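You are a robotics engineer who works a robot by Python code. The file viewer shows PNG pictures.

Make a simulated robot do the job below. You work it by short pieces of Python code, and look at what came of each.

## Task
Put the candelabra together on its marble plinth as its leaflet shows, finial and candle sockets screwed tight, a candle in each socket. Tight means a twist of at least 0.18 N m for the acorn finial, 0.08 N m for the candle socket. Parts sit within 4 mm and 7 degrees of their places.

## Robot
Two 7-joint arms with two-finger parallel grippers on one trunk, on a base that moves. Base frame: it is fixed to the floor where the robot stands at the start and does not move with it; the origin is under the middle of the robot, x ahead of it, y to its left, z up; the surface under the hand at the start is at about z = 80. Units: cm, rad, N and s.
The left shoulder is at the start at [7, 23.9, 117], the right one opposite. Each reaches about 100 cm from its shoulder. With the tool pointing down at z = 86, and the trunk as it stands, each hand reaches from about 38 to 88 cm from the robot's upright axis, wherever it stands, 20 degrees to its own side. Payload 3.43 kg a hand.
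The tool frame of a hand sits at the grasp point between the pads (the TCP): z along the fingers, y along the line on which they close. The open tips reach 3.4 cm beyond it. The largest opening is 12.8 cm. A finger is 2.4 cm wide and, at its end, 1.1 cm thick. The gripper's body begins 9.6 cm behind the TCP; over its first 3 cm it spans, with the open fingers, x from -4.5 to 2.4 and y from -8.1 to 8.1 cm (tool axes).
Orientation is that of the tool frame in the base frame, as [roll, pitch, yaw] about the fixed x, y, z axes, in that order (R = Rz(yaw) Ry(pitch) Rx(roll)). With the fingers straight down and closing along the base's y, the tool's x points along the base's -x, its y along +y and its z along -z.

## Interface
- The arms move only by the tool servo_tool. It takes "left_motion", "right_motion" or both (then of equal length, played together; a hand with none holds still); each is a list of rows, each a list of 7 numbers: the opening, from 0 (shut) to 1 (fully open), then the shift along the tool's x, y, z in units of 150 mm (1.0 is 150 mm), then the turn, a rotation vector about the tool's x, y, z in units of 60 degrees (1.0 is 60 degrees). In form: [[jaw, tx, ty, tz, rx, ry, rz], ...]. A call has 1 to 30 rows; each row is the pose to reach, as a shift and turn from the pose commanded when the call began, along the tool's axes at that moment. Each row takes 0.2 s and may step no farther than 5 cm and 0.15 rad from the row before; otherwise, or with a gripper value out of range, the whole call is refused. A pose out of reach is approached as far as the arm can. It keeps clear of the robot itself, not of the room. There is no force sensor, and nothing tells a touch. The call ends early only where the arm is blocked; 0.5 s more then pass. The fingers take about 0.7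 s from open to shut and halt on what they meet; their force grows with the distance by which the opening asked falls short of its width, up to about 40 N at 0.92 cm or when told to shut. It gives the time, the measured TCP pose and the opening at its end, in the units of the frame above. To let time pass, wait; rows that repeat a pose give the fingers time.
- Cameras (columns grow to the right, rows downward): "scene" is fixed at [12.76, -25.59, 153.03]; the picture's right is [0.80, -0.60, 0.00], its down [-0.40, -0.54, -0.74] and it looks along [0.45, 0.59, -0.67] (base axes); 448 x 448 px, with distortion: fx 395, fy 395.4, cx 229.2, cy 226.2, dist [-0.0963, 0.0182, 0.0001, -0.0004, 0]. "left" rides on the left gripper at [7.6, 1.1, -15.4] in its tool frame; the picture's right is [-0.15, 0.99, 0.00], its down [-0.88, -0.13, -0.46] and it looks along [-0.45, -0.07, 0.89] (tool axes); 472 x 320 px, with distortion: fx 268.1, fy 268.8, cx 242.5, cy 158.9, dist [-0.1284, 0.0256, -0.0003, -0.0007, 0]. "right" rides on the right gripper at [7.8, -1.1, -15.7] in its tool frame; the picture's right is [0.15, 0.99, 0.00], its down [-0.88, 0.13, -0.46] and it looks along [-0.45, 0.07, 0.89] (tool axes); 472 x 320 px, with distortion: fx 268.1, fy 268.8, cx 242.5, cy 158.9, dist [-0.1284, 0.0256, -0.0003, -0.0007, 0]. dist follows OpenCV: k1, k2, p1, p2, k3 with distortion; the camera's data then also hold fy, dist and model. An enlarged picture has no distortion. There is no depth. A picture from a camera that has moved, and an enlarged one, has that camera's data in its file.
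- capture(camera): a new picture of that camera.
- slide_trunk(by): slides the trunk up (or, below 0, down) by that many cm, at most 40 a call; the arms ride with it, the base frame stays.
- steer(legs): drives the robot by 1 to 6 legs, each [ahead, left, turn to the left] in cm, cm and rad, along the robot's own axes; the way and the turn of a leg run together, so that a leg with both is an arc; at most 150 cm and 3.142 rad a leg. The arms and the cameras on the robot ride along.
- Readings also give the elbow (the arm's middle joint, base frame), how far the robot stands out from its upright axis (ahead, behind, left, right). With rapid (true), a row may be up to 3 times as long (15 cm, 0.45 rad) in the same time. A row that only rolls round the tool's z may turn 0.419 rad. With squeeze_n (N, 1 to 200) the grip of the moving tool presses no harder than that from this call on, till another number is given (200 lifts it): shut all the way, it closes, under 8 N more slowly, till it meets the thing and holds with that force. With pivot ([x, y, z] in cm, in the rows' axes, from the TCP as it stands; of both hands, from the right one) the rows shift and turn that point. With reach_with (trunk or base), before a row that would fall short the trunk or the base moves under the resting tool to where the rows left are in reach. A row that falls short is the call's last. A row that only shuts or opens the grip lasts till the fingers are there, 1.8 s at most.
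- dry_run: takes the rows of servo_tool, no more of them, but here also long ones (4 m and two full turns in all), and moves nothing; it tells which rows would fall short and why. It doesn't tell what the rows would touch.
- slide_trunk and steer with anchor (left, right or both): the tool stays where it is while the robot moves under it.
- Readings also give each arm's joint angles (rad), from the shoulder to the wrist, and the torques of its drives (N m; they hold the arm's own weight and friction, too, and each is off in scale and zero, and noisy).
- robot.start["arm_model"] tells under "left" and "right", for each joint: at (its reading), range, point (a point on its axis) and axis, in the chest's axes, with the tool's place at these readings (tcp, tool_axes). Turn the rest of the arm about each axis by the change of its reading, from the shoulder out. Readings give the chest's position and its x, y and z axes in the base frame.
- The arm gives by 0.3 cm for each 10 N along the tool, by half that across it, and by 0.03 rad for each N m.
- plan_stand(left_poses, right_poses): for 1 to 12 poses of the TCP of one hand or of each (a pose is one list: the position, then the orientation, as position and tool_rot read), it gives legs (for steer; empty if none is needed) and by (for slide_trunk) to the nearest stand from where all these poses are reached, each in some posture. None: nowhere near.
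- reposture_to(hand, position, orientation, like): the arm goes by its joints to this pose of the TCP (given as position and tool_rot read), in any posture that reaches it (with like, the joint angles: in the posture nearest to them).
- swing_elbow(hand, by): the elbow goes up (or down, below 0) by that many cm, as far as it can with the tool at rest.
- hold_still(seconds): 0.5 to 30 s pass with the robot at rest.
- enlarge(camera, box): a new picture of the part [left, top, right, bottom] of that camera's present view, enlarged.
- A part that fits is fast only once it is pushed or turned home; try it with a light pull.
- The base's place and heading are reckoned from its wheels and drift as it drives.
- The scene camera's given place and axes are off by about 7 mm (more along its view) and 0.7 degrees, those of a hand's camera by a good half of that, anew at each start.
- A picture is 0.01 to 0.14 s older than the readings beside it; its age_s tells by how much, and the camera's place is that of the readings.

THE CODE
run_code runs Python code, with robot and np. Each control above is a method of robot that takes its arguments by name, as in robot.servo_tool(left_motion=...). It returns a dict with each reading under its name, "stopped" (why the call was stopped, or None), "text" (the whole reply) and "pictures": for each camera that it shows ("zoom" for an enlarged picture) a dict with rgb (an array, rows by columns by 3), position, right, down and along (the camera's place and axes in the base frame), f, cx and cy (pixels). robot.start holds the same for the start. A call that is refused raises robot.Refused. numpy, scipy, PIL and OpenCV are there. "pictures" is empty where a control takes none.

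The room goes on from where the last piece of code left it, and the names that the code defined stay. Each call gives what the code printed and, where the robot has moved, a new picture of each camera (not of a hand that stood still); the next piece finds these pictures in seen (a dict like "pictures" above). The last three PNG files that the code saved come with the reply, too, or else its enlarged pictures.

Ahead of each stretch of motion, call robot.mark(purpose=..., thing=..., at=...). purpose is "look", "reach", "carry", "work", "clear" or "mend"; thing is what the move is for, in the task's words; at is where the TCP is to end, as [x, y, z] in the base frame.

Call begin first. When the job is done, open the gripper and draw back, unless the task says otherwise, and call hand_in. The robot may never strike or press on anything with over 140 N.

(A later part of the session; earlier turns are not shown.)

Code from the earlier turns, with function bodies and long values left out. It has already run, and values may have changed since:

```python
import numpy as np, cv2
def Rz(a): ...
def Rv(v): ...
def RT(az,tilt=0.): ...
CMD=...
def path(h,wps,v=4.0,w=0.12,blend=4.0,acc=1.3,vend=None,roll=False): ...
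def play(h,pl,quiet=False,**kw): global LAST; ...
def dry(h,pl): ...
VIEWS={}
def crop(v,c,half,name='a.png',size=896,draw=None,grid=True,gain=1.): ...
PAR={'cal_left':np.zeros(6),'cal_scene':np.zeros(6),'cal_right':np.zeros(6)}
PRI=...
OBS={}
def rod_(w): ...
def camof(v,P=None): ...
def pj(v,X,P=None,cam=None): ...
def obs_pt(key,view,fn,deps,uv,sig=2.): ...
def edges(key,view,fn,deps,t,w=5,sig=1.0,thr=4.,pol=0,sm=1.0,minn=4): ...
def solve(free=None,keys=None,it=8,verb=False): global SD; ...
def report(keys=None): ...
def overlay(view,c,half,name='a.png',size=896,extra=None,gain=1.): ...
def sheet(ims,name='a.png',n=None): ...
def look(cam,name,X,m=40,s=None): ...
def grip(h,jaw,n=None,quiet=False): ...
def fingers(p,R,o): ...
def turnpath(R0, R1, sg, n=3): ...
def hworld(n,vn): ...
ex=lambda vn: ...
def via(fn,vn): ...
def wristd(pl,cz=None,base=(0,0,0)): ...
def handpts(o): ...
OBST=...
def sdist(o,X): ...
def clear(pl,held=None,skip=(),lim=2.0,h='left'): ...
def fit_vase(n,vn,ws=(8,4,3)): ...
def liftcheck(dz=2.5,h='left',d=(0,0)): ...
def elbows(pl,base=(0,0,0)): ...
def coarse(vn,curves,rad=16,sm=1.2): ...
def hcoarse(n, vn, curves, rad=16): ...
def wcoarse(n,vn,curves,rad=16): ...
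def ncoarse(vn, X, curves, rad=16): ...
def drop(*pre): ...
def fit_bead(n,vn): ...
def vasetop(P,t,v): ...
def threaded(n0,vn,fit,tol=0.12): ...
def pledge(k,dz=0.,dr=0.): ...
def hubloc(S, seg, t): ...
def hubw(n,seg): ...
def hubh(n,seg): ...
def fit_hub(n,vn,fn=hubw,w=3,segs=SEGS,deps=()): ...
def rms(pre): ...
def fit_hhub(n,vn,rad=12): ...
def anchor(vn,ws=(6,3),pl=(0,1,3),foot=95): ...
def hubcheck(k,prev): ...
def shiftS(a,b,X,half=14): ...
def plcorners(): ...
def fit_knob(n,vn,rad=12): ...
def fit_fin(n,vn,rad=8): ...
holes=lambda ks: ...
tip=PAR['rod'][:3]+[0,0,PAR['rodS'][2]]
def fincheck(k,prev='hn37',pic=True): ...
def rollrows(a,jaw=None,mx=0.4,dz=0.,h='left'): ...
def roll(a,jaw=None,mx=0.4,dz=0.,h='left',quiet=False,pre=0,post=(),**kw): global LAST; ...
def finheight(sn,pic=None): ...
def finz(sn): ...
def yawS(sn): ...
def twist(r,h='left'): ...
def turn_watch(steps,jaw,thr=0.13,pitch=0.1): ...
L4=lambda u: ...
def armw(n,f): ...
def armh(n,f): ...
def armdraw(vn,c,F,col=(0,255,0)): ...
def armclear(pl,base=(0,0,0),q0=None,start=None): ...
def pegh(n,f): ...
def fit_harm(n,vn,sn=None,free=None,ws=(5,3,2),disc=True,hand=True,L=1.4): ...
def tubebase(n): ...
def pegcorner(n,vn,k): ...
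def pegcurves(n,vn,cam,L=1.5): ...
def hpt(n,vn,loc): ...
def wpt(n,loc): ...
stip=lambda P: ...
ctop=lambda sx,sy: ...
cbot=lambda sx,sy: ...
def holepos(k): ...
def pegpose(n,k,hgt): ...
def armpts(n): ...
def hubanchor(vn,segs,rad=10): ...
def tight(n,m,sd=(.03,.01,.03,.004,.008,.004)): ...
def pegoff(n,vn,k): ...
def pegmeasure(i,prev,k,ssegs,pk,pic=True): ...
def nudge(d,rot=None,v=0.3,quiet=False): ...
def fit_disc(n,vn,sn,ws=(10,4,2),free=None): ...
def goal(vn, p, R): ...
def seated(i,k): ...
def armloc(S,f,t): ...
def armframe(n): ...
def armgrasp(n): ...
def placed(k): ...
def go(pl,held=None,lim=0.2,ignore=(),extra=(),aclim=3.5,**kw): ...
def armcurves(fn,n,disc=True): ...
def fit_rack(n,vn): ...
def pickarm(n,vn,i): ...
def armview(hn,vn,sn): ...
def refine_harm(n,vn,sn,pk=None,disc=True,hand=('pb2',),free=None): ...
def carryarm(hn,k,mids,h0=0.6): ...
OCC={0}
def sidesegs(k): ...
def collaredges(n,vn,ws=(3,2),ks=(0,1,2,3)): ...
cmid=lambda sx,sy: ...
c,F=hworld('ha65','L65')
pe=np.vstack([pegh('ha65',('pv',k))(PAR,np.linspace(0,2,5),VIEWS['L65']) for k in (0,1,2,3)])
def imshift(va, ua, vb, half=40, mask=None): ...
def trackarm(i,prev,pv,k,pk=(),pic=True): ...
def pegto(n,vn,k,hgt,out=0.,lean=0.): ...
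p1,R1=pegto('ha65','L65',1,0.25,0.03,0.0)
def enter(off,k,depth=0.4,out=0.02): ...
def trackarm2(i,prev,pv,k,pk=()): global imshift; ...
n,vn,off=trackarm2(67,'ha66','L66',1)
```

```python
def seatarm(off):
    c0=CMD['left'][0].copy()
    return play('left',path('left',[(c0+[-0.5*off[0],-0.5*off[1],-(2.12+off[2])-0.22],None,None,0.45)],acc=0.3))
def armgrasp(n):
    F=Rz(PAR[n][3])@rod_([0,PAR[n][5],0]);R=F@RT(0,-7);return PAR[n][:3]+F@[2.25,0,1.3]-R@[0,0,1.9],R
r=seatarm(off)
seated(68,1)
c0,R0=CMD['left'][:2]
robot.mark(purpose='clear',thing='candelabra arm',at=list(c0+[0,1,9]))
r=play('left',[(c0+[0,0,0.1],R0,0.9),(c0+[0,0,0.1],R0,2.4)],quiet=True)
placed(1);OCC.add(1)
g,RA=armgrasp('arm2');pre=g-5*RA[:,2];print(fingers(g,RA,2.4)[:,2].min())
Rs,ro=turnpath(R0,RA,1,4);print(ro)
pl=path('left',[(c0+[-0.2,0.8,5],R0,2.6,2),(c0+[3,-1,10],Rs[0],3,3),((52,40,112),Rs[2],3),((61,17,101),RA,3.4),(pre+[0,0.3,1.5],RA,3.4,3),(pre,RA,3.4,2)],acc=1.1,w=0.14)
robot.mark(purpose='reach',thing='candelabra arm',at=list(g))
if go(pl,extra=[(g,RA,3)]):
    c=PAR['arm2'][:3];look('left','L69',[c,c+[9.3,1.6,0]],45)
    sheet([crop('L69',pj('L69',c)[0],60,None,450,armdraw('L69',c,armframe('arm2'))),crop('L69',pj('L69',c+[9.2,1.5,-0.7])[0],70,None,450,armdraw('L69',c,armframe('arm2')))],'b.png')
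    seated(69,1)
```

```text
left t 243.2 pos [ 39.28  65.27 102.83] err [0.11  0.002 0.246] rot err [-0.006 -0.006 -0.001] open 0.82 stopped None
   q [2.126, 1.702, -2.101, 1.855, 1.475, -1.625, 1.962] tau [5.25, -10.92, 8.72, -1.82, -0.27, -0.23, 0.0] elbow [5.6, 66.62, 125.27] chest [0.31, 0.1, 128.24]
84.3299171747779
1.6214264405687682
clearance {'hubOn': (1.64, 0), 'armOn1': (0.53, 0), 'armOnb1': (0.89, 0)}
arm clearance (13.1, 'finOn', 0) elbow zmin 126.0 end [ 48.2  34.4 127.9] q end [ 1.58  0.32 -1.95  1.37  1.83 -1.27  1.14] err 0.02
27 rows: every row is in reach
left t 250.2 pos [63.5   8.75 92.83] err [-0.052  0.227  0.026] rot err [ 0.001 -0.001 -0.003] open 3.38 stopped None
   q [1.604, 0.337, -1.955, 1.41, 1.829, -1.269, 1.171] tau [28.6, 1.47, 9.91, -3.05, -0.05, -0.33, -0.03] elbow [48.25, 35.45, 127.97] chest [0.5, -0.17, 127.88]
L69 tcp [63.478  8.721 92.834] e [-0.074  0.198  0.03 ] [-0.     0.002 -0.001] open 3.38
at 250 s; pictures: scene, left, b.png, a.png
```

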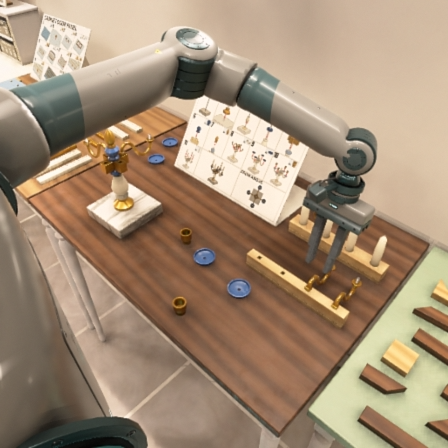

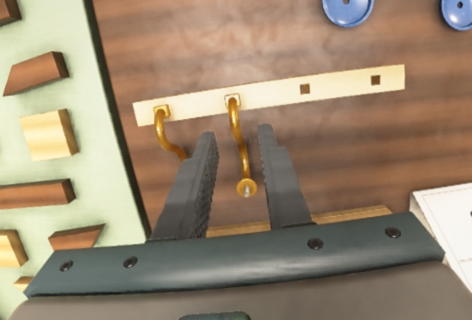

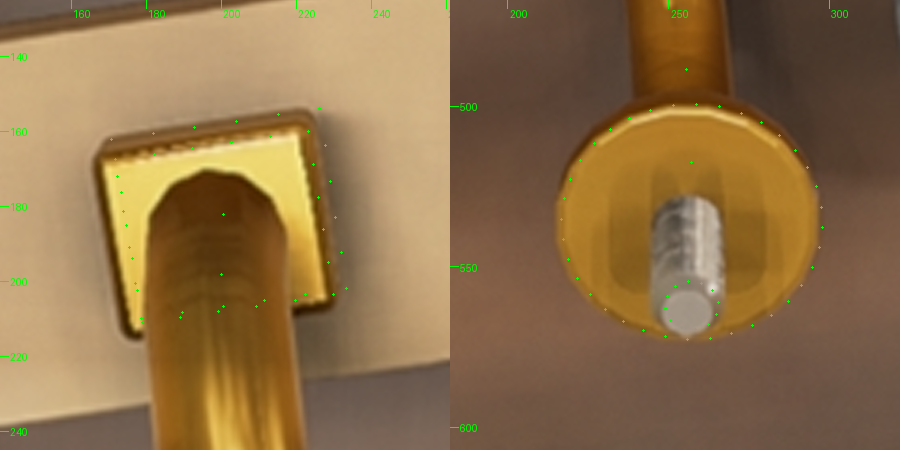

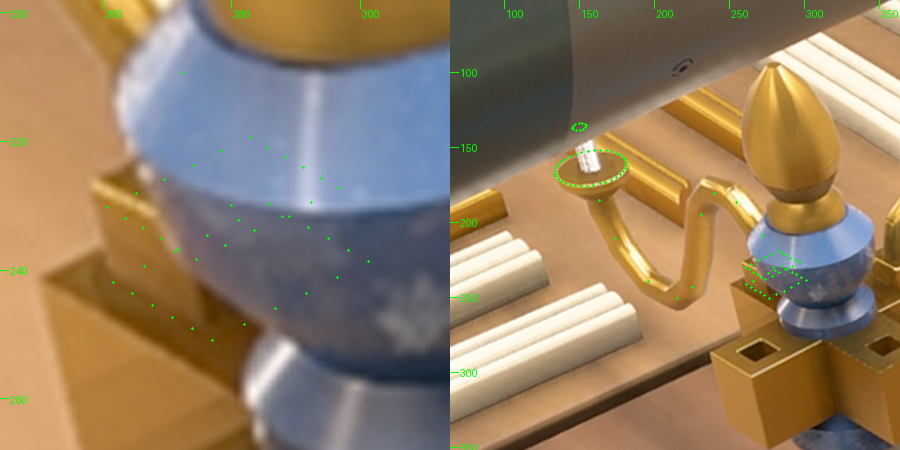

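```python
import inspect
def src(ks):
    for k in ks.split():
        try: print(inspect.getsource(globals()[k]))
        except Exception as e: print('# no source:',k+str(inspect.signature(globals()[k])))
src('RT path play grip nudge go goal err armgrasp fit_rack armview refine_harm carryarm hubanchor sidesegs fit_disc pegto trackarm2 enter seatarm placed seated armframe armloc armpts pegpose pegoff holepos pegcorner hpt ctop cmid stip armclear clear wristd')
```

```text
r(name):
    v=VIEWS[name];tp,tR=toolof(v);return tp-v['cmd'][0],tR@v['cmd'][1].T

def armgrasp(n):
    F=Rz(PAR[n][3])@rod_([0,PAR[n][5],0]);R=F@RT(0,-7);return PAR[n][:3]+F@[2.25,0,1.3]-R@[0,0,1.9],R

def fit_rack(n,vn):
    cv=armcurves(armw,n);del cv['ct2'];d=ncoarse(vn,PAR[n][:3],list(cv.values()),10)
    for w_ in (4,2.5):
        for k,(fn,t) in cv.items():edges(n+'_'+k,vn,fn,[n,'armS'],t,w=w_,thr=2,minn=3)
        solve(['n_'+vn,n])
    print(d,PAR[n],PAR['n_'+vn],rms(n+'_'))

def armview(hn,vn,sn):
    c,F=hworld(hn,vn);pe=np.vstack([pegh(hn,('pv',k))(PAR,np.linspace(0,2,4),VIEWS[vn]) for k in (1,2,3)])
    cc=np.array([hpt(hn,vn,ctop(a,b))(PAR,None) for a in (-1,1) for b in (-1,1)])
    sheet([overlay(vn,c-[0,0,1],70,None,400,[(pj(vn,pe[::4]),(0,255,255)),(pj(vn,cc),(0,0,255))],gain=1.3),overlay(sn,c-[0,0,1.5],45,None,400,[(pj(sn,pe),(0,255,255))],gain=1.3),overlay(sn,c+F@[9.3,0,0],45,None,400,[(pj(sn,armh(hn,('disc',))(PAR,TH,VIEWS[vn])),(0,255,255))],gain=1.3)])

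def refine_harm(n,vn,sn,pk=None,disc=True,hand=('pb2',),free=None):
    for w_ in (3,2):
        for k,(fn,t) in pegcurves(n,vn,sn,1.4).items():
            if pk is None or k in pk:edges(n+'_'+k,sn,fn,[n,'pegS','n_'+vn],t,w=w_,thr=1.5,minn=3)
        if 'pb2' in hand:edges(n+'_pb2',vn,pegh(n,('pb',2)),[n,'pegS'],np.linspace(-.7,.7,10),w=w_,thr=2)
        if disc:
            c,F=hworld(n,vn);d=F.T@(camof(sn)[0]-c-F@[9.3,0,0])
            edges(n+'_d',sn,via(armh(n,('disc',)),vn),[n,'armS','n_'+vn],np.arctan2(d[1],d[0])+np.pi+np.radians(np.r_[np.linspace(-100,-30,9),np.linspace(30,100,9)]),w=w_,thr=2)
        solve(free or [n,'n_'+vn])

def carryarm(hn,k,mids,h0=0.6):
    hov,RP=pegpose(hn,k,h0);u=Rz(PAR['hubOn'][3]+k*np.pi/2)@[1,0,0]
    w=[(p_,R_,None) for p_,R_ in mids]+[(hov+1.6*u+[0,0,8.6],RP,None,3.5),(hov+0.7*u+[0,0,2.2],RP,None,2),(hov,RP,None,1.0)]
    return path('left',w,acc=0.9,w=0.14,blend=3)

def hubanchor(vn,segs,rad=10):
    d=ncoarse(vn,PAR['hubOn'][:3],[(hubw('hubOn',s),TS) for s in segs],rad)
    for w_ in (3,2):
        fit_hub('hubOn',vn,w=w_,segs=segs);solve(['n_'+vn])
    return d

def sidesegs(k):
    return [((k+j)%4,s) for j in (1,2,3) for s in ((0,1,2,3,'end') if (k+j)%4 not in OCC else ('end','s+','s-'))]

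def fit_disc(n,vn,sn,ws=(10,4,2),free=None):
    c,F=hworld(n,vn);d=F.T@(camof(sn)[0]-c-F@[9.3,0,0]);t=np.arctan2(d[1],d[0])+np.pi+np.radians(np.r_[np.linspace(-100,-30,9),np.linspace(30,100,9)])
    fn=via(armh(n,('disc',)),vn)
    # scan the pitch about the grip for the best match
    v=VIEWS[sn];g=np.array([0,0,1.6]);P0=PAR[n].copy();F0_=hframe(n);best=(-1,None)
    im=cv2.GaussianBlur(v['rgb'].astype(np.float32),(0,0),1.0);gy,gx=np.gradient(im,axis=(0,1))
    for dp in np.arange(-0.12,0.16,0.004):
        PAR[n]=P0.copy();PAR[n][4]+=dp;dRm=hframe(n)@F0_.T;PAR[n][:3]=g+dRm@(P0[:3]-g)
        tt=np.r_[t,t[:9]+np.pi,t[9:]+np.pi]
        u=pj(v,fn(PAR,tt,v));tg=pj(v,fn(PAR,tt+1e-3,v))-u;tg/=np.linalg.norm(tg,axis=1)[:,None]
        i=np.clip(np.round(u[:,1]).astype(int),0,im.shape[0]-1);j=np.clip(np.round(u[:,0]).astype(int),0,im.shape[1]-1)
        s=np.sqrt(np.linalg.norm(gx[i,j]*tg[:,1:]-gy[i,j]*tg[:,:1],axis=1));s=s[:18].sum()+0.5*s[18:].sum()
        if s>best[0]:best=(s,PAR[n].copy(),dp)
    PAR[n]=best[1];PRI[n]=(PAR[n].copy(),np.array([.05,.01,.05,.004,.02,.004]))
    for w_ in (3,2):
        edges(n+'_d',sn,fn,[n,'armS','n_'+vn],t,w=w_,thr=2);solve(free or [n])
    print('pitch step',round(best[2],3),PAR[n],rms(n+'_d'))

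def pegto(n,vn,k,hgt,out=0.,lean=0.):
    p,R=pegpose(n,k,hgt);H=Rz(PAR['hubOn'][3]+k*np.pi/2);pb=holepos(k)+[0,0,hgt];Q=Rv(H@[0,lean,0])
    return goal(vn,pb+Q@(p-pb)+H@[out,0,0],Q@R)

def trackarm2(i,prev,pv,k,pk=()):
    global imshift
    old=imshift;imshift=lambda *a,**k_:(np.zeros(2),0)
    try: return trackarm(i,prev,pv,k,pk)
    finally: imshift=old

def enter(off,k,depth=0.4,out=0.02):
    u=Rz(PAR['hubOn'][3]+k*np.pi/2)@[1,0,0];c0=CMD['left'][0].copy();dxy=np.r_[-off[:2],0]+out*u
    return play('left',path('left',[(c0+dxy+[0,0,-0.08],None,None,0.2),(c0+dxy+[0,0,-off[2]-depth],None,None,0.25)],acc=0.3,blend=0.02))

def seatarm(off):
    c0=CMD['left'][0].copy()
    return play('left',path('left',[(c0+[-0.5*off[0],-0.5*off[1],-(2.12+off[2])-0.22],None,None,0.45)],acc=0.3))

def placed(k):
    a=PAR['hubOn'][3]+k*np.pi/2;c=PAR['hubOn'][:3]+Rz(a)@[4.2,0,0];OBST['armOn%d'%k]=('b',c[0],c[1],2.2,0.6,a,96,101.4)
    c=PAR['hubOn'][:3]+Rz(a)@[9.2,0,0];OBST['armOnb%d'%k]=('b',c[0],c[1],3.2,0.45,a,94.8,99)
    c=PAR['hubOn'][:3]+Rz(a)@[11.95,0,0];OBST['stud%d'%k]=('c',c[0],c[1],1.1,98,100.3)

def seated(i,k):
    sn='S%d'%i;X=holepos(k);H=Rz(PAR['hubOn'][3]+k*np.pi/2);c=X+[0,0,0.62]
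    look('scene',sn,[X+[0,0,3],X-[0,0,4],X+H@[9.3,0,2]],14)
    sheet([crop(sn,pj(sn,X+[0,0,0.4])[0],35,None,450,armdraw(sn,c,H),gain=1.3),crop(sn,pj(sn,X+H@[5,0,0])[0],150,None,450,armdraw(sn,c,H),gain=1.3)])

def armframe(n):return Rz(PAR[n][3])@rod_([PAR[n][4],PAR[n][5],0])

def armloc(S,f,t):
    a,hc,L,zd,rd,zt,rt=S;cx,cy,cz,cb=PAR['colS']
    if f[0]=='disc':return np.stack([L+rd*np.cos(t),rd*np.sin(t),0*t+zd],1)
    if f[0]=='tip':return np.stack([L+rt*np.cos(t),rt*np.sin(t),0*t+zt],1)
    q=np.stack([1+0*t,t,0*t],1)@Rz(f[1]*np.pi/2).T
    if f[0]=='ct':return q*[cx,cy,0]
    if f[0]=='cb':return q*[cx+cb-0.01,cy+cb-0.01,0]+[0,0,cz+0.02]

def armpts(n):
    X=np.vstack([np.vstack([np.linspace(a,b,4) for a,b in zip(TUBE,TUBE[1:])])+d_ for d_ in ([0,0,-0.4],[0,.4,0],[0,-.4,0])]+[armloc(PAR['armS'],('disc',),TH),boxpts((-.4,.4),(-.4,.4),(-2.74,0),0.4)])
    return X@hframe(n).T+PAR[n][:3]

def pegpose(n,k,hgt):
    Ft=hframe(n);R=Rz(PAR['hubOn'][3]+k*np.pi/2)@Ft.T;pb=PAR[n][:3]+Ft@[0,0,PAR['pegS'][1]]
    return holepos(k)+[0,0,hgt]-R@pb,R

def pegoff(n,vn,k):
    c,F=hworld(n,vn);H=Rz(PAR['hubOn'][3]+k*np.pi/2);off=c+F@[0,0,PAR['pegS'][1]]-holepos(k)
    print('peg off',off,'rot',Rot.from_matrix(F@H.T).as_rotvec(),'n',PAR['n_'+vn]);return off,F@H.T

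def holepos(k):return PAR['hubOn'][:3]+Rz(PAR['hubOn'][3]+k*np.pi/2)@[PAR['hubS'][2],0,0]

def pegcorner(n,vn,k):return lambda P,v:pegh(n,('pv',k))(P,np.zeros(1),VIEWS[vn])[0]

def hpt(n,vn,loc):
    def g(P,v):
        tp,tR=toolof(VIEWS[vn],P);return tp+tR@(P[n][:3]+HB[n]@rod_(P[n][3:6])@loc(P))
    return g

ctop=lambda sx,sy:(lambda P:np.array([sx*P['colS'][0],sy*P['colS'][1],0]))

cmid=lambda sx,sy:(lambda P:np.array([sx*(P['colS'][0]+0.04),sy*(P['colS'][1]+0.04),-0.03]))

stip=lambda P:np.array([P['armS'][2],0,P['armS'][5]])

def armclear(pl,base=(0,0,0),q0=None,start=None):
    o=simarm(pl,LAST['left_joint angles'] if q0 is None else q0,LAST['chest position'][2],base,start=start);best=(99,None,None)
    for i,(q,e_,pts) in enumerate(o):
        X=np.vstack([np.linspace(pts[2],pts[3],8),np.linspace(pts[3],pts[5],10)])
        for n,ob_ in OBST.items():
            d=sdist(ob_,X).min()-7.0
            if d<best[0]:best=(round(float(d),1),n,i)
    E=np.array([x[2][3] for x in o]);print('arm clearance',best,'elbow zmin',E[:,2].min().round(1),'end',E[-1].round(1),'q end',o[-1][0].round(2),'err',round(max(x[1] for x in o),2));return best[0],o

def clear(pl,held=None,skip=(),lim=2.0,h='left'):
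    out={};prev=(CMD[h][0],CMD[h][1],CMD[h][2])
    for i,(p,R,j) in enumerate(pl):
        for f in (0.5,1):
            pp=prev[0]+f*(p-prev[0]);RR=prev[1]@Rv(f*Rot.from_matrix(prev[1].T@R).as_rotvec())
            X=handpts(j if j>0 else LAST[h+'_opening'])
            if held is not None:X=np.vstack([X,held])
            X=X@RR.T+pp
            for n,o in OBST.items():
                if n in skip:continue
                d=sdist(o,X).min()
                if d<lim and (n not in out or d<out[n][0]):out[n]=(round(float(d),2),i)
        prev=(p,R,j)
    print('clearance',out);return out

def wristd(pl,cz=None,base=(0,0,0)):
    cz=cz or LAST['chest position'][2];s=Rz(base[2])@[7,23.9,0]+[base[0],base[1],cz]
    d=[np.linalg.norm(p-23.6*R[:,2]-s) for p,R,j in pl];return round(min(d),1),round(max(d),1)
at 250 s; pictures: none, as the robot has not moved
```

```python
print(PAR['ha64'],PAR['ha67'])
robot.mark(purpose='reach',thing='candelabra arm',at=[62.6,8.4,87.9])
hn,vn,sn=pickarm('arm2','L69',70)
print(PAR[hn])
armview(hn,vn,sn)
```

```text
[ 3.277  0.003  3.228 -0.01   0.046 -0.007] [ 3.289 -0.001  3.224 -0.006  0.103  0.006]
[-3. -1.] [60.146  7.904 84.819  0.178 -0.002  0.047] [ 0.02   0.049 -0.047  0.    -0.    -0.001] (91, np.float64(0.26))
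left t 252.8 pos [62.87  8.13 87.95] err [0.084 0.009 0.047] rot err [ 0.002  0.006 -0.004] open 0.83 stopped None
   q [1.524, 0.316, -1.965, 1.379, 1.775, -1.22, 1.178] tau [28.17, 1.2, 10.32, -2.8, 0.0, -0.18, 0.0] elbow [48.4, 34.62, 124.87] chest [0.49, -0.15, 127.89]
left t 254.8 pos [62.96  8.17 93.59] err [ 0.065  0.026 -0.11 ] rot err [ 0.002  0.006 -0.004] open 0.83 stopped None
   q [1.599, 0.339, -1.934, 1.433, 1.815, -1.283, 1.199] tau [29.4, 1.23, 10.77, -2.96, -0.01, -0.47, 0.05] elbow [48.27, 35.27, 128.24] chest [0.51, -0.11, 128.28]
L70 tcp [62.951  8.142 93.584] e [ 0.055 -0.002 -0.116] [ 0.002  0.005 -0.002] open 0.83
[2.075 0.    3.465 0.    0.    0.   ]
at 255 s; pictures: scene, left, a.png
```

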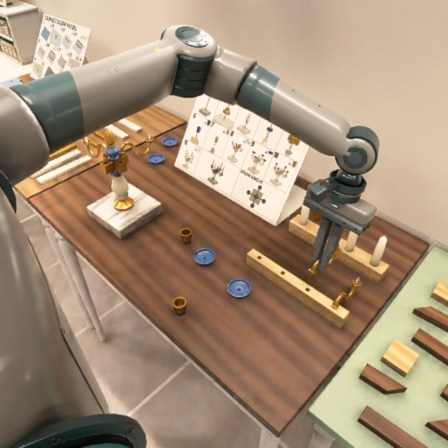

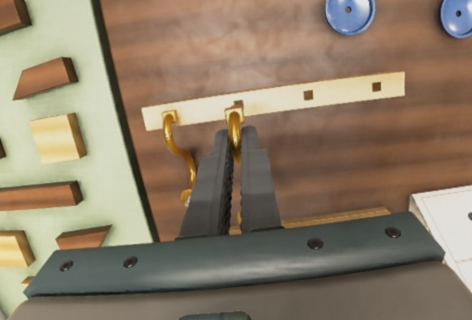

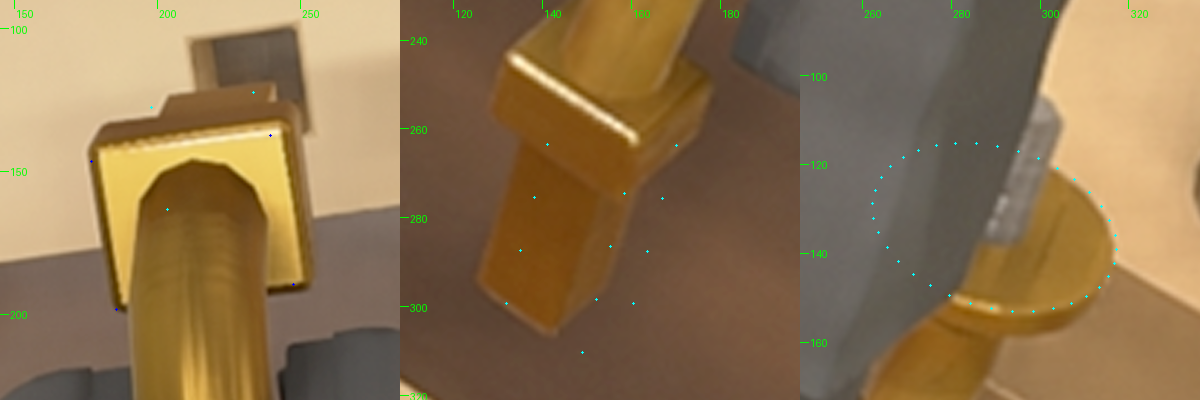

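```python
def cropuv(c,half,size,xy): return np.array(c)+(np.array(xy,float)-size/2)*2*half/size
c,F=hworld(hn,vn)
u0=pj(vn,c-[0,0,1])[0];us=pj(sn,c-[0,0,1.5])[0]
print(u0,us,cropuv(u0,70,400,(157,172)),cropuv(us,45,400,(143,129)))
for k in range(4):print(k,pj(sn,pegcorner(hn,vn,k)(PAR,None))[0],pj(vn,pegcorner(hn,vn,k)(PAR,None))[0])
for a in (-1,1):
    for b in (-1,1):print(a,b,pj(vn,hpt(hn,vn,ctop(a,b))(PAR,None))[0],pj(sn,hpt(hn,vn,ctop(a,b))(PAR,None))[0])
```

```text
[215.156 160.748] [153.312 276.264] [200.106 150.948] [140.487 260.289]
0 [143.509 288.458] [239.08  158.168]
1 [131.96 299.22] [233.685 122.367]
2 [148.961 310.252] [197.87  127.593]
3 [160.474 299.382] [203.661 163.256]
-1 -1 [176.907 146.491] [165.362 265.795]
-1 1 [239.82  137.372] [138.198 248.572]
1 -1 [185.729 198.36 ] [180.604 251.608]
1 1 [247.625 189.594] [153.519 234.609]
at 255 s; pictures: none, as the robot has not moved
```

```python
for (a,b),xy in {(-1,-1):(98,151),(-1,1):(286,128),(1,1):(302,285)}.items():
    obs_pt(hn+'_c%d%d'%(a,b),vn,hpt(hn,vn,ctop(a,b)),[hn],cropuv(u0,70,400,xy),1.0)
for k,xy in {1:(78,285),2:(153,335)}.items():
    obs_pt(hn+'_k%d'%k,sn,pegcorner(hn,vn,k),[hn,'n_'+vn],cropuv(us,45,400,xy),1.0)
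solve([hn,'n_'+vn]);print(PAR[hn],PAR['n_'+vn])
refine_harm(hn,vn,sn,disc=False);print(PAR[hn],PAR['n_'+vn],rms(hn+'_'))
c,F=hworld(hn,vn);d=F.T@(camof(sn)[0]-c-F@[9.3,0,0])
for w_ in (3,2):
    edges(hn+'_d',sn,via(armh(hn,('disc',)),vn),[hn,'armS','n_'+vn],np.arctan2(d[1],d[0])+np.pi+np.radians(np.linspace(-150,-40,12)),w=w_,thr=2);solve([hn,'n_'+vn])
print(PAR[hn],PAR['n_'+vn],rms(hn+'_'))
armview(hn,vn,sn)
```

```text
[ 2.117  0.07   3.395  0.018  0.005 -0.013] [-0.049  0.089  0.01   0.     0.    -0.   ]
[ 2.12   0.071  3.392  0.018  0.018 -0.014] [-0.06   0.095  0.008  0.     0.    -0.   ] (43, np.float64(0.42))
[ 2.149  0.073  3.349  0.014  0.009 -0.02 ] [-0.083  0.083  0.015  0.    -0.    -0.   ] (55, np.float64(0.53))
at 255 s; pictures: a.png
```

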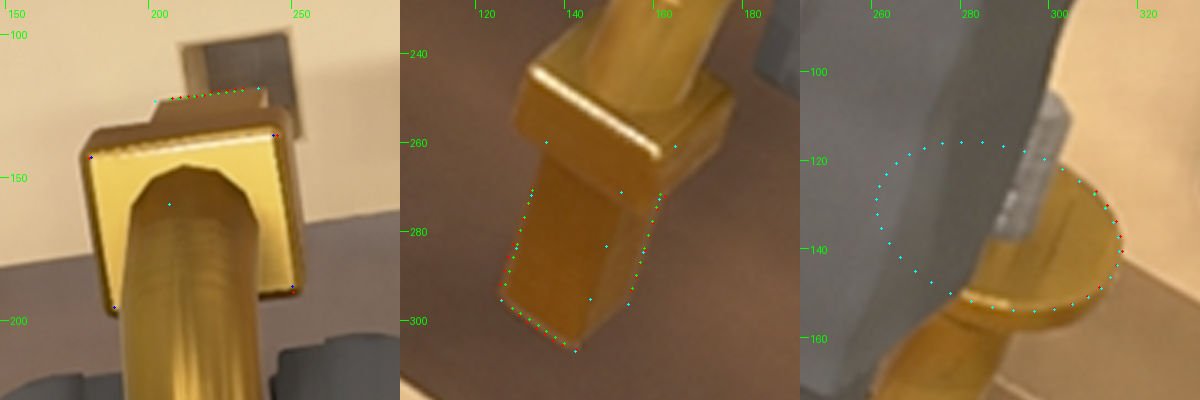

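```python
a=PAR['arm3'];c_=a[:3]+Rz(a[3])@[5,0,0]
OBST['arms']=('b',c_[0],c_[1],6.2,1.2,0.17,80,87)
k=3
hov,RP=pegpose(hn,k,0.6);print(hov)
Rs,ro=turnpath(CMD['left'][1],RP,1,4);print(ro)
pl=carryarm(hn,k,[(np.array([60.5,14,101.]),Rs[0]),(np.array([50,32,111.]),Rs[2])])
print(len(pl),wristd(pl))
robot.mark(purpose='carry',thing='candelabra arm',at=[float(x) for x in hov])
ok=go(pl,armpts(hn),ignore=('hubOn','knobOn'))
if ok:
    prev,pv=hn,vn
    vn,sn,hn='L71','S71','ha71';X=holepos(k);u=Rz(PAR['hubOn'][3]+k*np.pi/2)@[1,0,0]
    look('left',vn,[X,tip+[0,0,3.5],tip-[0,0,8],X+[0,0,3.5]],50);look('scene',sn,[X+[0,0,3.5],X+10*u+[0,0,4],X+10*u,X-[0,0,2]],16)
    print(hubanchor(vn,sidesegs(k)),PAR['n_'+vn]);tight(hn,prev,(.06,.01,.06,.003,.03,.003));fit_disc(hn,vn,sn);off,dR=pegoff(hn,vn,k)
    armview(hn,vn,sn)
```

```text
[ 41.593  54.554 105.067]
1.492223692723298
24 (np.float64(44.2), np.float64(62.4))
clearance {'finOn': (0.79, 23), 'knobOn': (0.4, 23), 'hubOn': (0.59, 23), 'rod': (1.67, 23)}
arm clearance (14.4, 'leaf', 0) elbow zmin 128.4 end [ 11.9  66.3 129.2] q end [ 1.94  1.52 -1.96  2.06  1.51 -1.64 -0.79] err 0.02
24 rows: every row is in reach
left t 260.6 pos [ 41.48  54.57 104.97] err [-0.113  0.016 -0.097] rot err [0.002 0.002 0.001] open 0.83 stopped None
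   q [1.888, 1.534, -1.887, 2.08, 1.511, -1.658, -0.78] tau [10.98, -5.76, 10.97, -1.88, -0.29, -0.44, -0.01] elbow [11.93, 66.81, 128.71] chest [0.36, 0.07, 128.18]
L71 tcp [ 41.484  54.612 105.016] e [-0.109  0.058 -0.052] [0.002 0.002 0.001] open 0.83
[-1.  0.] [ 0.011 -0.01  -0.043 -0.    -0.     0.001]
pitch step 0.004 [ 2.105  0.075  3.334  0.014  0.012 -0.016] (18, np.float64(0.81))
peg off [-0.103  0.025  0.522] rot [0.005 0.003 0.006] n [ 0.011 -0.01  -0.043 -0.    -0.     0.001]
at 261 s; pictures: scene, left, a.png
```

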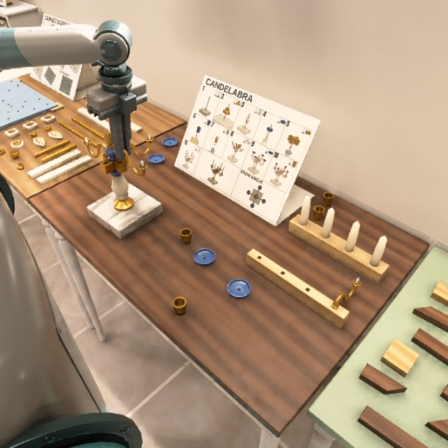

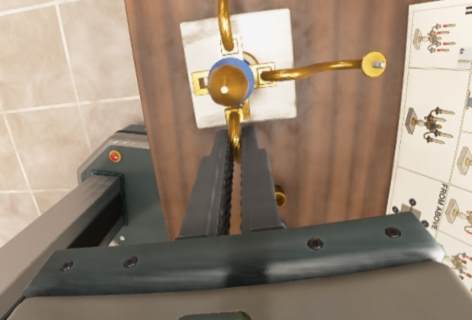

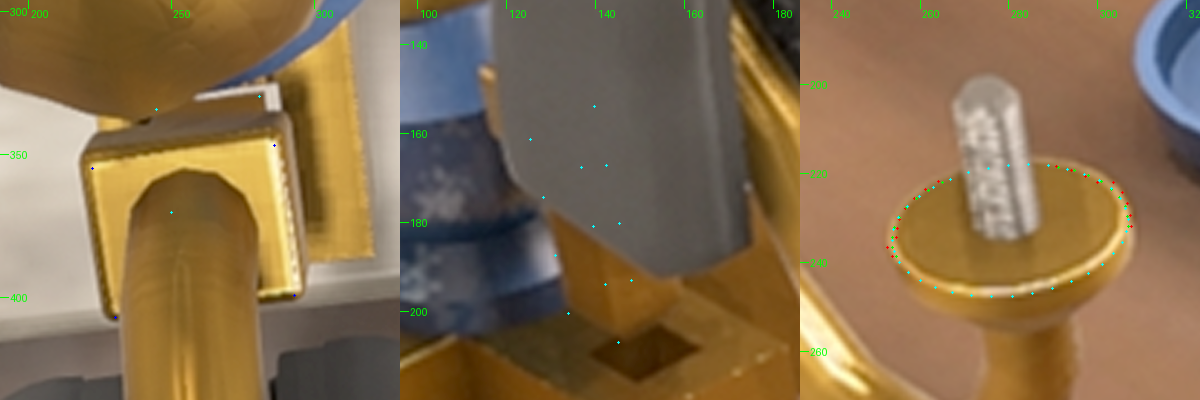

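```python
c,F=hworld(hn,vn);u0=pj(vn,c-[0,0,1])[0];us=pj(sn,c-[0,0,1.5])[0]
tight(hn,'ha70',(.06,.02,.06,.005,.03,.005))
for (a,b),xy in {(-1,-1):(92,160),(-1,1):(277,137),(1,1):(295,289)}.items():
    obs_pt(hn+'_c%d%d'%(a,b),vn,hpt(hn,vn,ctop(a,b)),[hn],cropuv(u0,70,400,xy),0.7)
solve([hn]);print(PAR[hn]);pegoff(hn,vn,k)
X=holepos(k);c,F=hworld(hn,vn)
pe=np.vstack([pegh(hn,('pv',j))(PAR,np.linspace(0,2,4),VIEWS[vn]) for j in (0,1,2,3)]);hp=np.array([X+Rz(PAR['hubOn'][3])@[sx*0.422,sy*0.422,0] for sx in (-1,1) for sy in (-1,1)])
sheet([overlay(vn,X+Rz(PAR['hubOn'][3]+k*np.pi/2)@[-2.6,0,0],240,None,600,gain=1.1),overlay(sn,X+[0,0,0.7],30,None,600,[(pj(sn,pe),(0,255,0)),(pj(sn,hp),(0,255,255))],gain=1.8)])
```

```text
[ 2.131  0.1    3.35   0.014  0.013 -0.016]
peg off [-0.086  0.06   0.509] rot [0.006 0.003 0.006] n [ 0.011 -0.01  -0.043 -0.    -0.     0.001]
at 261 s; pictures: a.png
```

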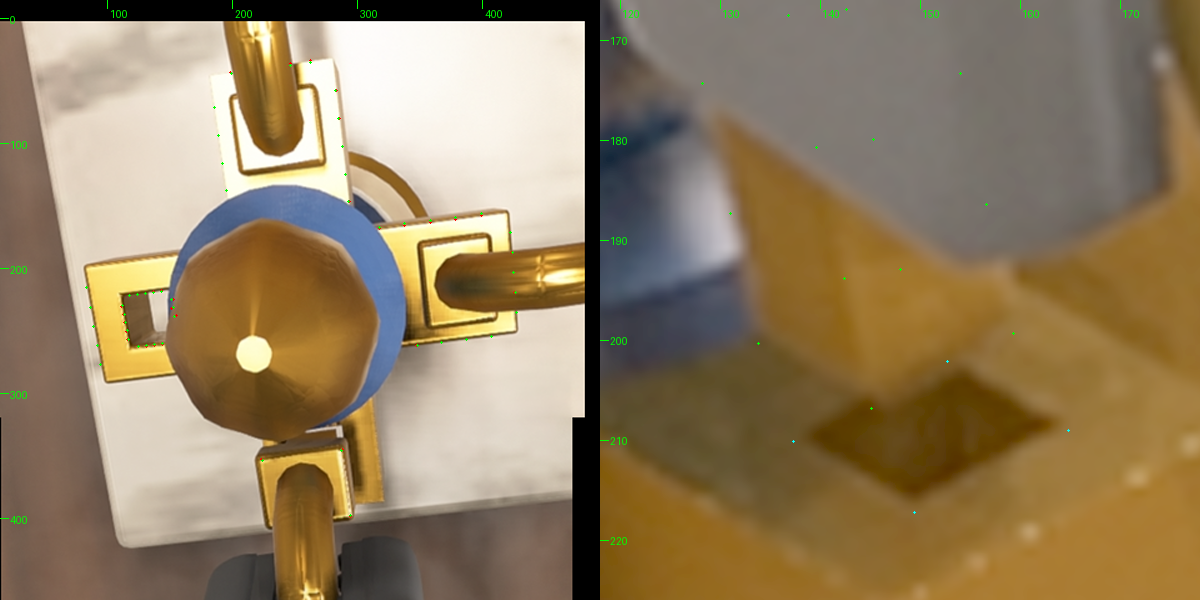

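```python
p_,R_=pegto(hn,vn,k,0.22,0.02)
robot.mark(purpose='carry',thing='candelabra arm',at=[float(x) for x in p_])
play('left',path('left',[(p_,R_,None,0.3)],acc=0.3))
prev,pv=hn,vn
hn,vn,off=trackarm2(72,prev,pv,k,())
```

```text
left t 261.4 pos [ 41.64  54.73 104.84] err [-0.013  0.223  0.045] rot err [ 0.001 -0.001  0.006] open 0.83 stopped None
   q [1.883, 1.538, -1.887, 2.08, 1.508, -1.646, -0.784] tau [10.12, -4.46, 10.65, -2.22, -0.5, -0.35, 0.02] elbow [11.45, 66.71, 128.65] chest [0.35, 0.07, 128.18]
L72 tcp [ 41.515  54.589 104.811] e [-0.138  0.083  0.016] [ 0.001 -0.001  0.007] open 0.83
collar shift [-253.167 -394.279] 0
[ 2.082  0.102  3.349  0.014  0.01  -0.014] (18, np.float64(0.42))
peg off [ 0.022 -0.048  0.243] rot [-0.004 -0.004  0.007] n [ 0.035  0.001 -0.079 -0.    -0.     0.001]
at 261 s; pictures: scene, a.png
```

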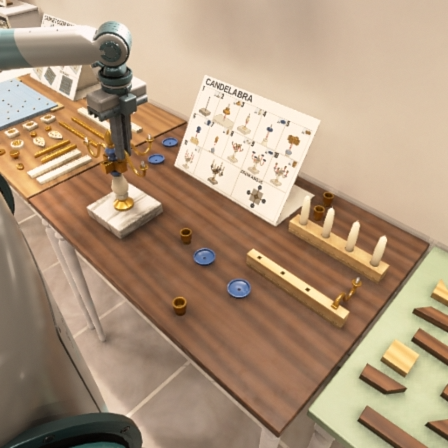

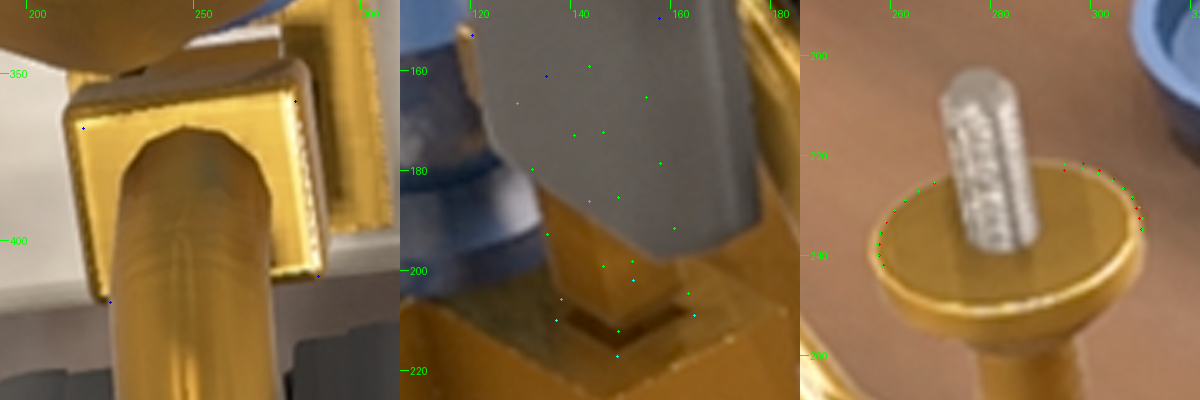

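```python
PAR[hn][0]=2.13;off,dR=pegoff(hn,vn,k)
robot.mark(purpose='work',thing='candelabra arm',at=[41.5,54.6,102.3])
r=enter(off,k,0.45,0.01)
prev,pv=hn,vn
hn,vn,off=trackarm2(73,prev,pv,k,())
```

```text
peg off [ 0.01  -0.002  0.248] rot [-0.004 -0.004  0.007] n [ 0.035  0.001 -0.079 -0.    -0.     0.001]
left t 262.4 pos [ 41.56  54.43 103.95] err [-0.085 -0.069 -0.146] rot err [ 0.007  0.002 -0.003] open 0.83 stopped None
   q [1.869, 1.534, -1.894, 2.086, 1.494, -1.634, -0.782] tau [9.74, -5.67, 10.53, -1.58, 0.22, 0.26, 0.03] elbow [11.91, 66.36, 128.8] chest [0.34, 0.11, 128.18]
L73 tcp [ 41.521  54.427 104.042] e [-0.124 -0.072 -0.054] [ 0.008  0.002 -0.002] open 0.83
collar shift [-268.272 -391.31 ] 0
[ 2.131  0.103  3.341  0.014  0.008 -0.014] (18, np.float64(0.56))
peg off [-0.015 -0.073 -0.426] rot [ 0.002 -0.002 -0.002] n [-0.003  0.048 -0.012  0.    -0.     0.001]
at 262 s; pictures: scene, left, a.png
```

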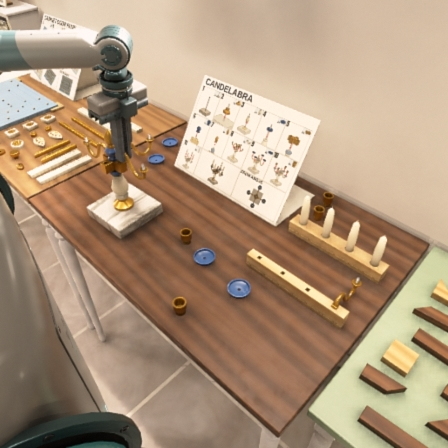

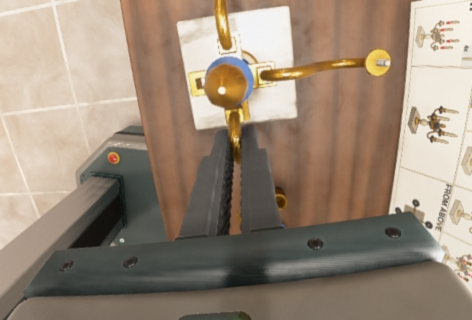

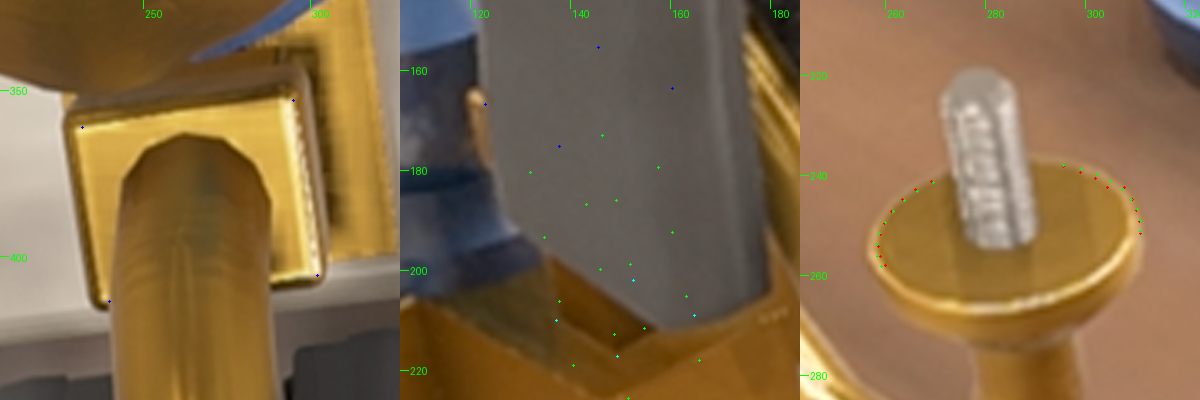

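```python
r=seatarm(off)
robot.mark(purpose='clear',thing='candelabra arm',at=[41.5,54.5,102.3])
grip('left',2.4)
placed(3);OCC.add(3);seated(74,3)
```

```text
left t 263.9 pos [ 41.68  54.55 102.44] err [0.028 0.015 0.258] rot err [ 0.007  0.002 -0.003] open 0.83 stopped None
   q [1.834, 1.531, -1.908, 2.079, 1.471, -1.592, -0.782] tau [8.08, -5.01, 8.76, -2.2, -0.02, 0.48, 0.02] elbow [11.75, 66.72, 128.65] chest [0.28, -0.01, 128.18]
left t 264.7 pos [ 41.67  54.6  102.19] err [0.018 0.065 0.008] rot err [-0.002  0.004 -0.003] open 2.33 stopped None
   q [1.831, 1.534, -1.909, 2.073, 1.477, -1.58, -0.789] tau [10.34, -3.45, 10.51, -2.15, -0.35, -0.27, -0.02] elbow [11.77, 66.53, 128.25] chest [0.33, 0.03, 128.16]
at 265 s; pictures: scene, left, a.png
```

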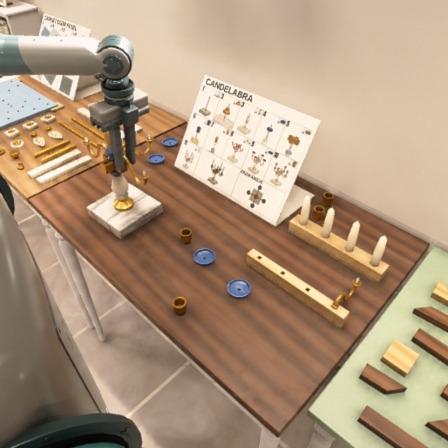

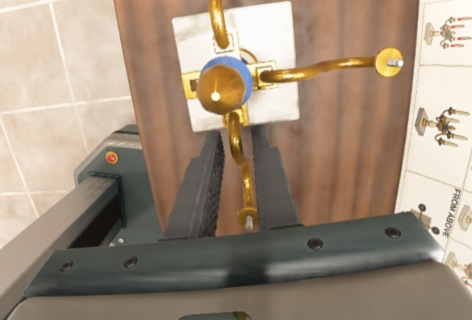

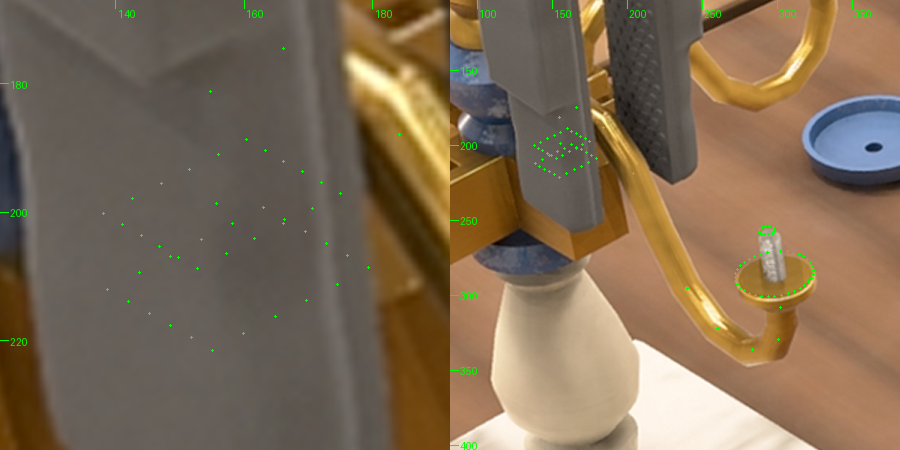

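```python
def toarm(n,i):
    g,RA=armgrasp(n);pre=g-5*RA[:,2];c0,R0=CMD['left'][:2]
    Rs,ro=turnpath(R0,RA,-1,4);print(ro,pre)
    w=[(c0+[0.15,-0.7,4.5],R0,2.6,2.0),(c0+[2,-6,8],R0,3.0,3.0),(np.array([53,27,106.]),Rs[1],3.4),(pre+[-1,2,4],RA,3.4,3.5),(pre,RA,3.4,1.5)]
    pl=path('left',w,acc=0.9,w=0.14,blend=3);print(len(pl),wristd(pl))
    robot.mark(purpose='reach',thing='candelabra arm',at=[float(x) for x in g])
    if go(pl,ignore=('armOn3','hubOn','knobOn')):
        look('left','L%d'%i,[PAR[n][:3],PAR[n][:3]+[9.3,1.6,0]],40);return True
toarm('arm3',75)
```

```text
-1.4955947312761668 [64.827  1.651 92.789]
25 (np.float64(43.9), np.float64(66.5))
clearance {'hubOn': (0.52, 0), 'armOn3': (0.53, 0), 'armOnb3': (0.72, 0)}
arm clearance (12.9, 'finOn', 0) elbow zmin 125.5 end [ 49.3  28.3 125.5] q end [ 1.52  0.18 -1.86  1.21  1.8  -1.34  1.16] err 0.02
25 rows: every row is in reach
left t 270.8 pos [64.87  1.7  92.72] err [ 0.043  0.049 -0.069] rot err [-0.002  0.001 -0.001] open 3.46 stopped None
   q [1.564, 0.185, -1.913, 1.251, 1.843, -1.3, 1.176] tau [28.57, 2.39, 10.47, -3.47, -0.1, -0.45, -0.04] elbow [49.82, 28.95, 126.8] chest [0.55, -0.09, 128.28]
L75 tcp [64.851  1.656 92.754] e [ 0.025  0.005 -0.034] [-0.003  0.002 -0.001] open 3.46
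at 271 s; pictures: scene, left, 949_zoom.png, 950_zoom.png, 951_zoom.png
```

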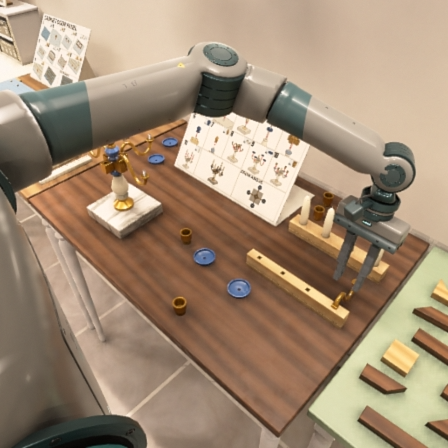

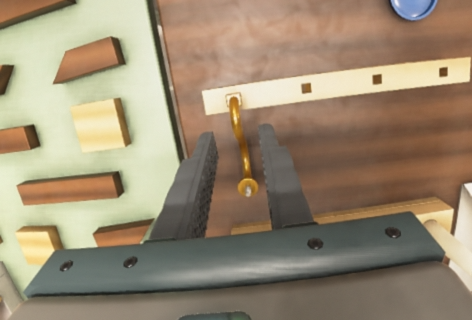

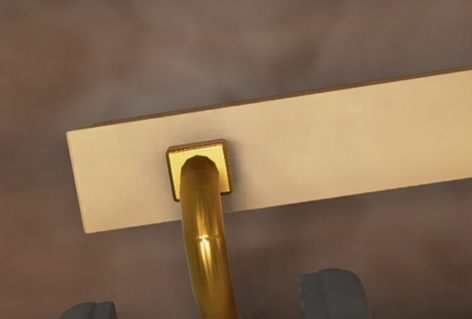

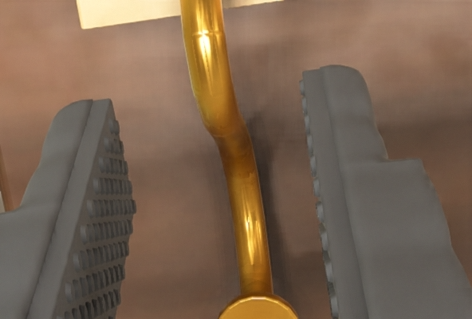

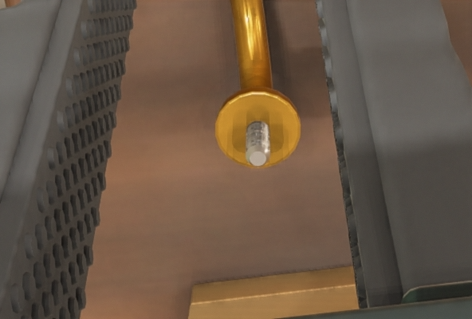

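```python
hn,vn,sn=pickarm('arm3','L75',76)
print(PAR[hn])
armview(hn,vn,sn)
```

```text
[-7.  0.] [61.399  1.025 84.815  0.178  0.001  0.05 ] [ 0.007  0.136 -0.028  0.001 -0.    -0.   ] (93, np.float64(0.38))
left t 273.3 pos [64.1   1.36 87.95] err [0.136 0.009 0.015] rot err [-0.003  0.004  0.002] open 0.85 stopped None
   q [1.504, 0.164, -1.951, 1.227, 1.812, -1.239, 1.182] tau [28.59, 3.46, 9.22, -3.31, -0.4, -0.61, -0.04] elbow [49.76, 27.77, 123.99] chest [0.45, -0.24, 128.06]
left t 275.3 pos [64.13  1.3  93.82] err [ 0.047 -0.069  0.088] rot err [-0.001  0.004  0.001] open 0.85 stopped None
   q [1.58, 0.187, -1.916, 1.285, 1.847, -1.3, 1.208] tau [30.25, 1.53, 10.47, -3.0, -0.02, -0.49, 0.06] elbow [49.77, 28.96, 127.54] chest [0.47, -0.09, 128.54]
L76 tcp [64.134  1.287 93.691] e [ 0.051 -0.081 -0.041] [-0.001  0.004  0.001] open 0.85
[ 2.075 -0.     3.465  0.     0.     0.   ]
at 275 s; pictures: scene, left, a.png
```

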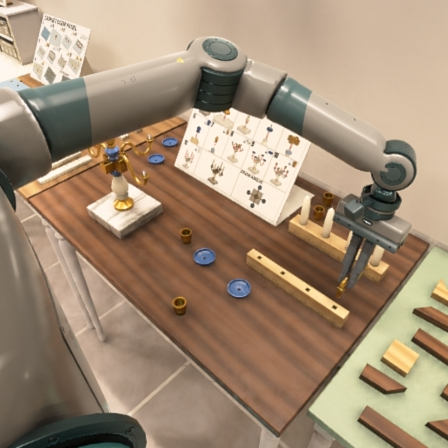

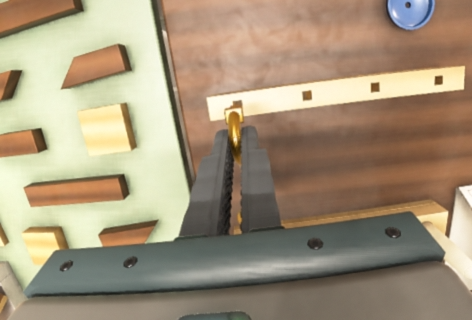

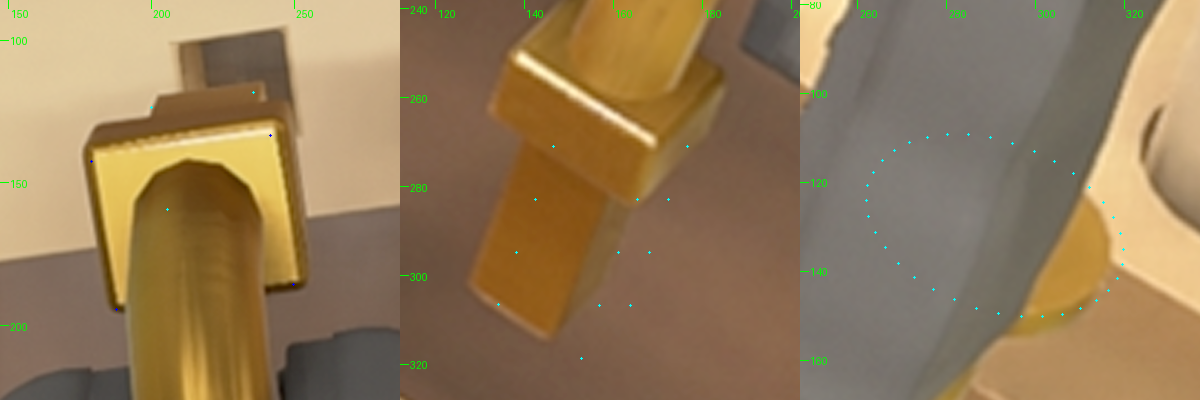

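```python
c,F=hworld(hn,vn);u0=pj(vn,c-[0,0,1])[0];us=pj(sn,c-[0,0,1.5])[0]
for (a,b),xy in {(-1,-1):(94,151),(-1,1):(278,127),(1,1):(297,283)}.items():
    obs_pt(hn+'_c%d%d'%(a,b),vn,hpt(hn,vn,ctop(a,b)),[hn],cropuv(u0,70,400,xy),0.8)
for kk,xy in {1:(70,286),2:(149,339)}.items():
    obs_pt(hn+'_k%d'%kk,sn,pegcorner(hn,vn,kk),[hn,'n_'+vn],cropuv(us,45,400,xy),1.0)
solve([hn,'n_'+vn]);print(PAR[hn],PAR['n_'+vn])
refine_harm(hn,vn,sn,disc=False);print(PAR[hn],PAR['n_'+vn],rms(hn+'_'))
armview(hn,vn,sn)
del OBST['arms']
k=2
hov,RP=pegpose(hn,k,0.6);print(hov)
Rs,ro=turnpath(CMD['left'][1],RP,1,6);print(ro)
pl=carryarm(hn,k,[(np.array([60.5,9,102.]),Rs[0]),(np.array([48,26,111.]),Rs[2]),(np.array([39,44,114.5]),Rs[4])])
print(len(pl),wristd(pl));clear(pl,armpts(hn));armclear(pl);dry('left',pl)
```

```text
[ 2.129  0.041  3.385  0.019  0.001 -0.012] [-0.044  0.098  0.007  0.     0.    -0.   ]
[ 2.135  0.044  3.373  0.014  0.018 -0.01 ] [-0.072  0.143  0.005  0.     0.    -0.   ] (43, np.float64(0.45))
[ 35.487  58.344 105.114]
3.0802272045549857
32 (np.float64(37.5), np.float64(65.6))
clearance {'finOn': (0.75, 31), 'knobOn': (0.38, 31), 'rod': (1.54, 31), 'hubOn': (0.59, 31)}
arm clearance (15.5, 'finOn', 31) elbow zmin 125.2 end [  0.7  66.1 125.3] q end [ 1.95  1.8  -1.88  2.15  1.47 -1.59 -2.55] err 0.02
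30 rows: every row is in reach
at 275 s; pictures: scene, a.png
```

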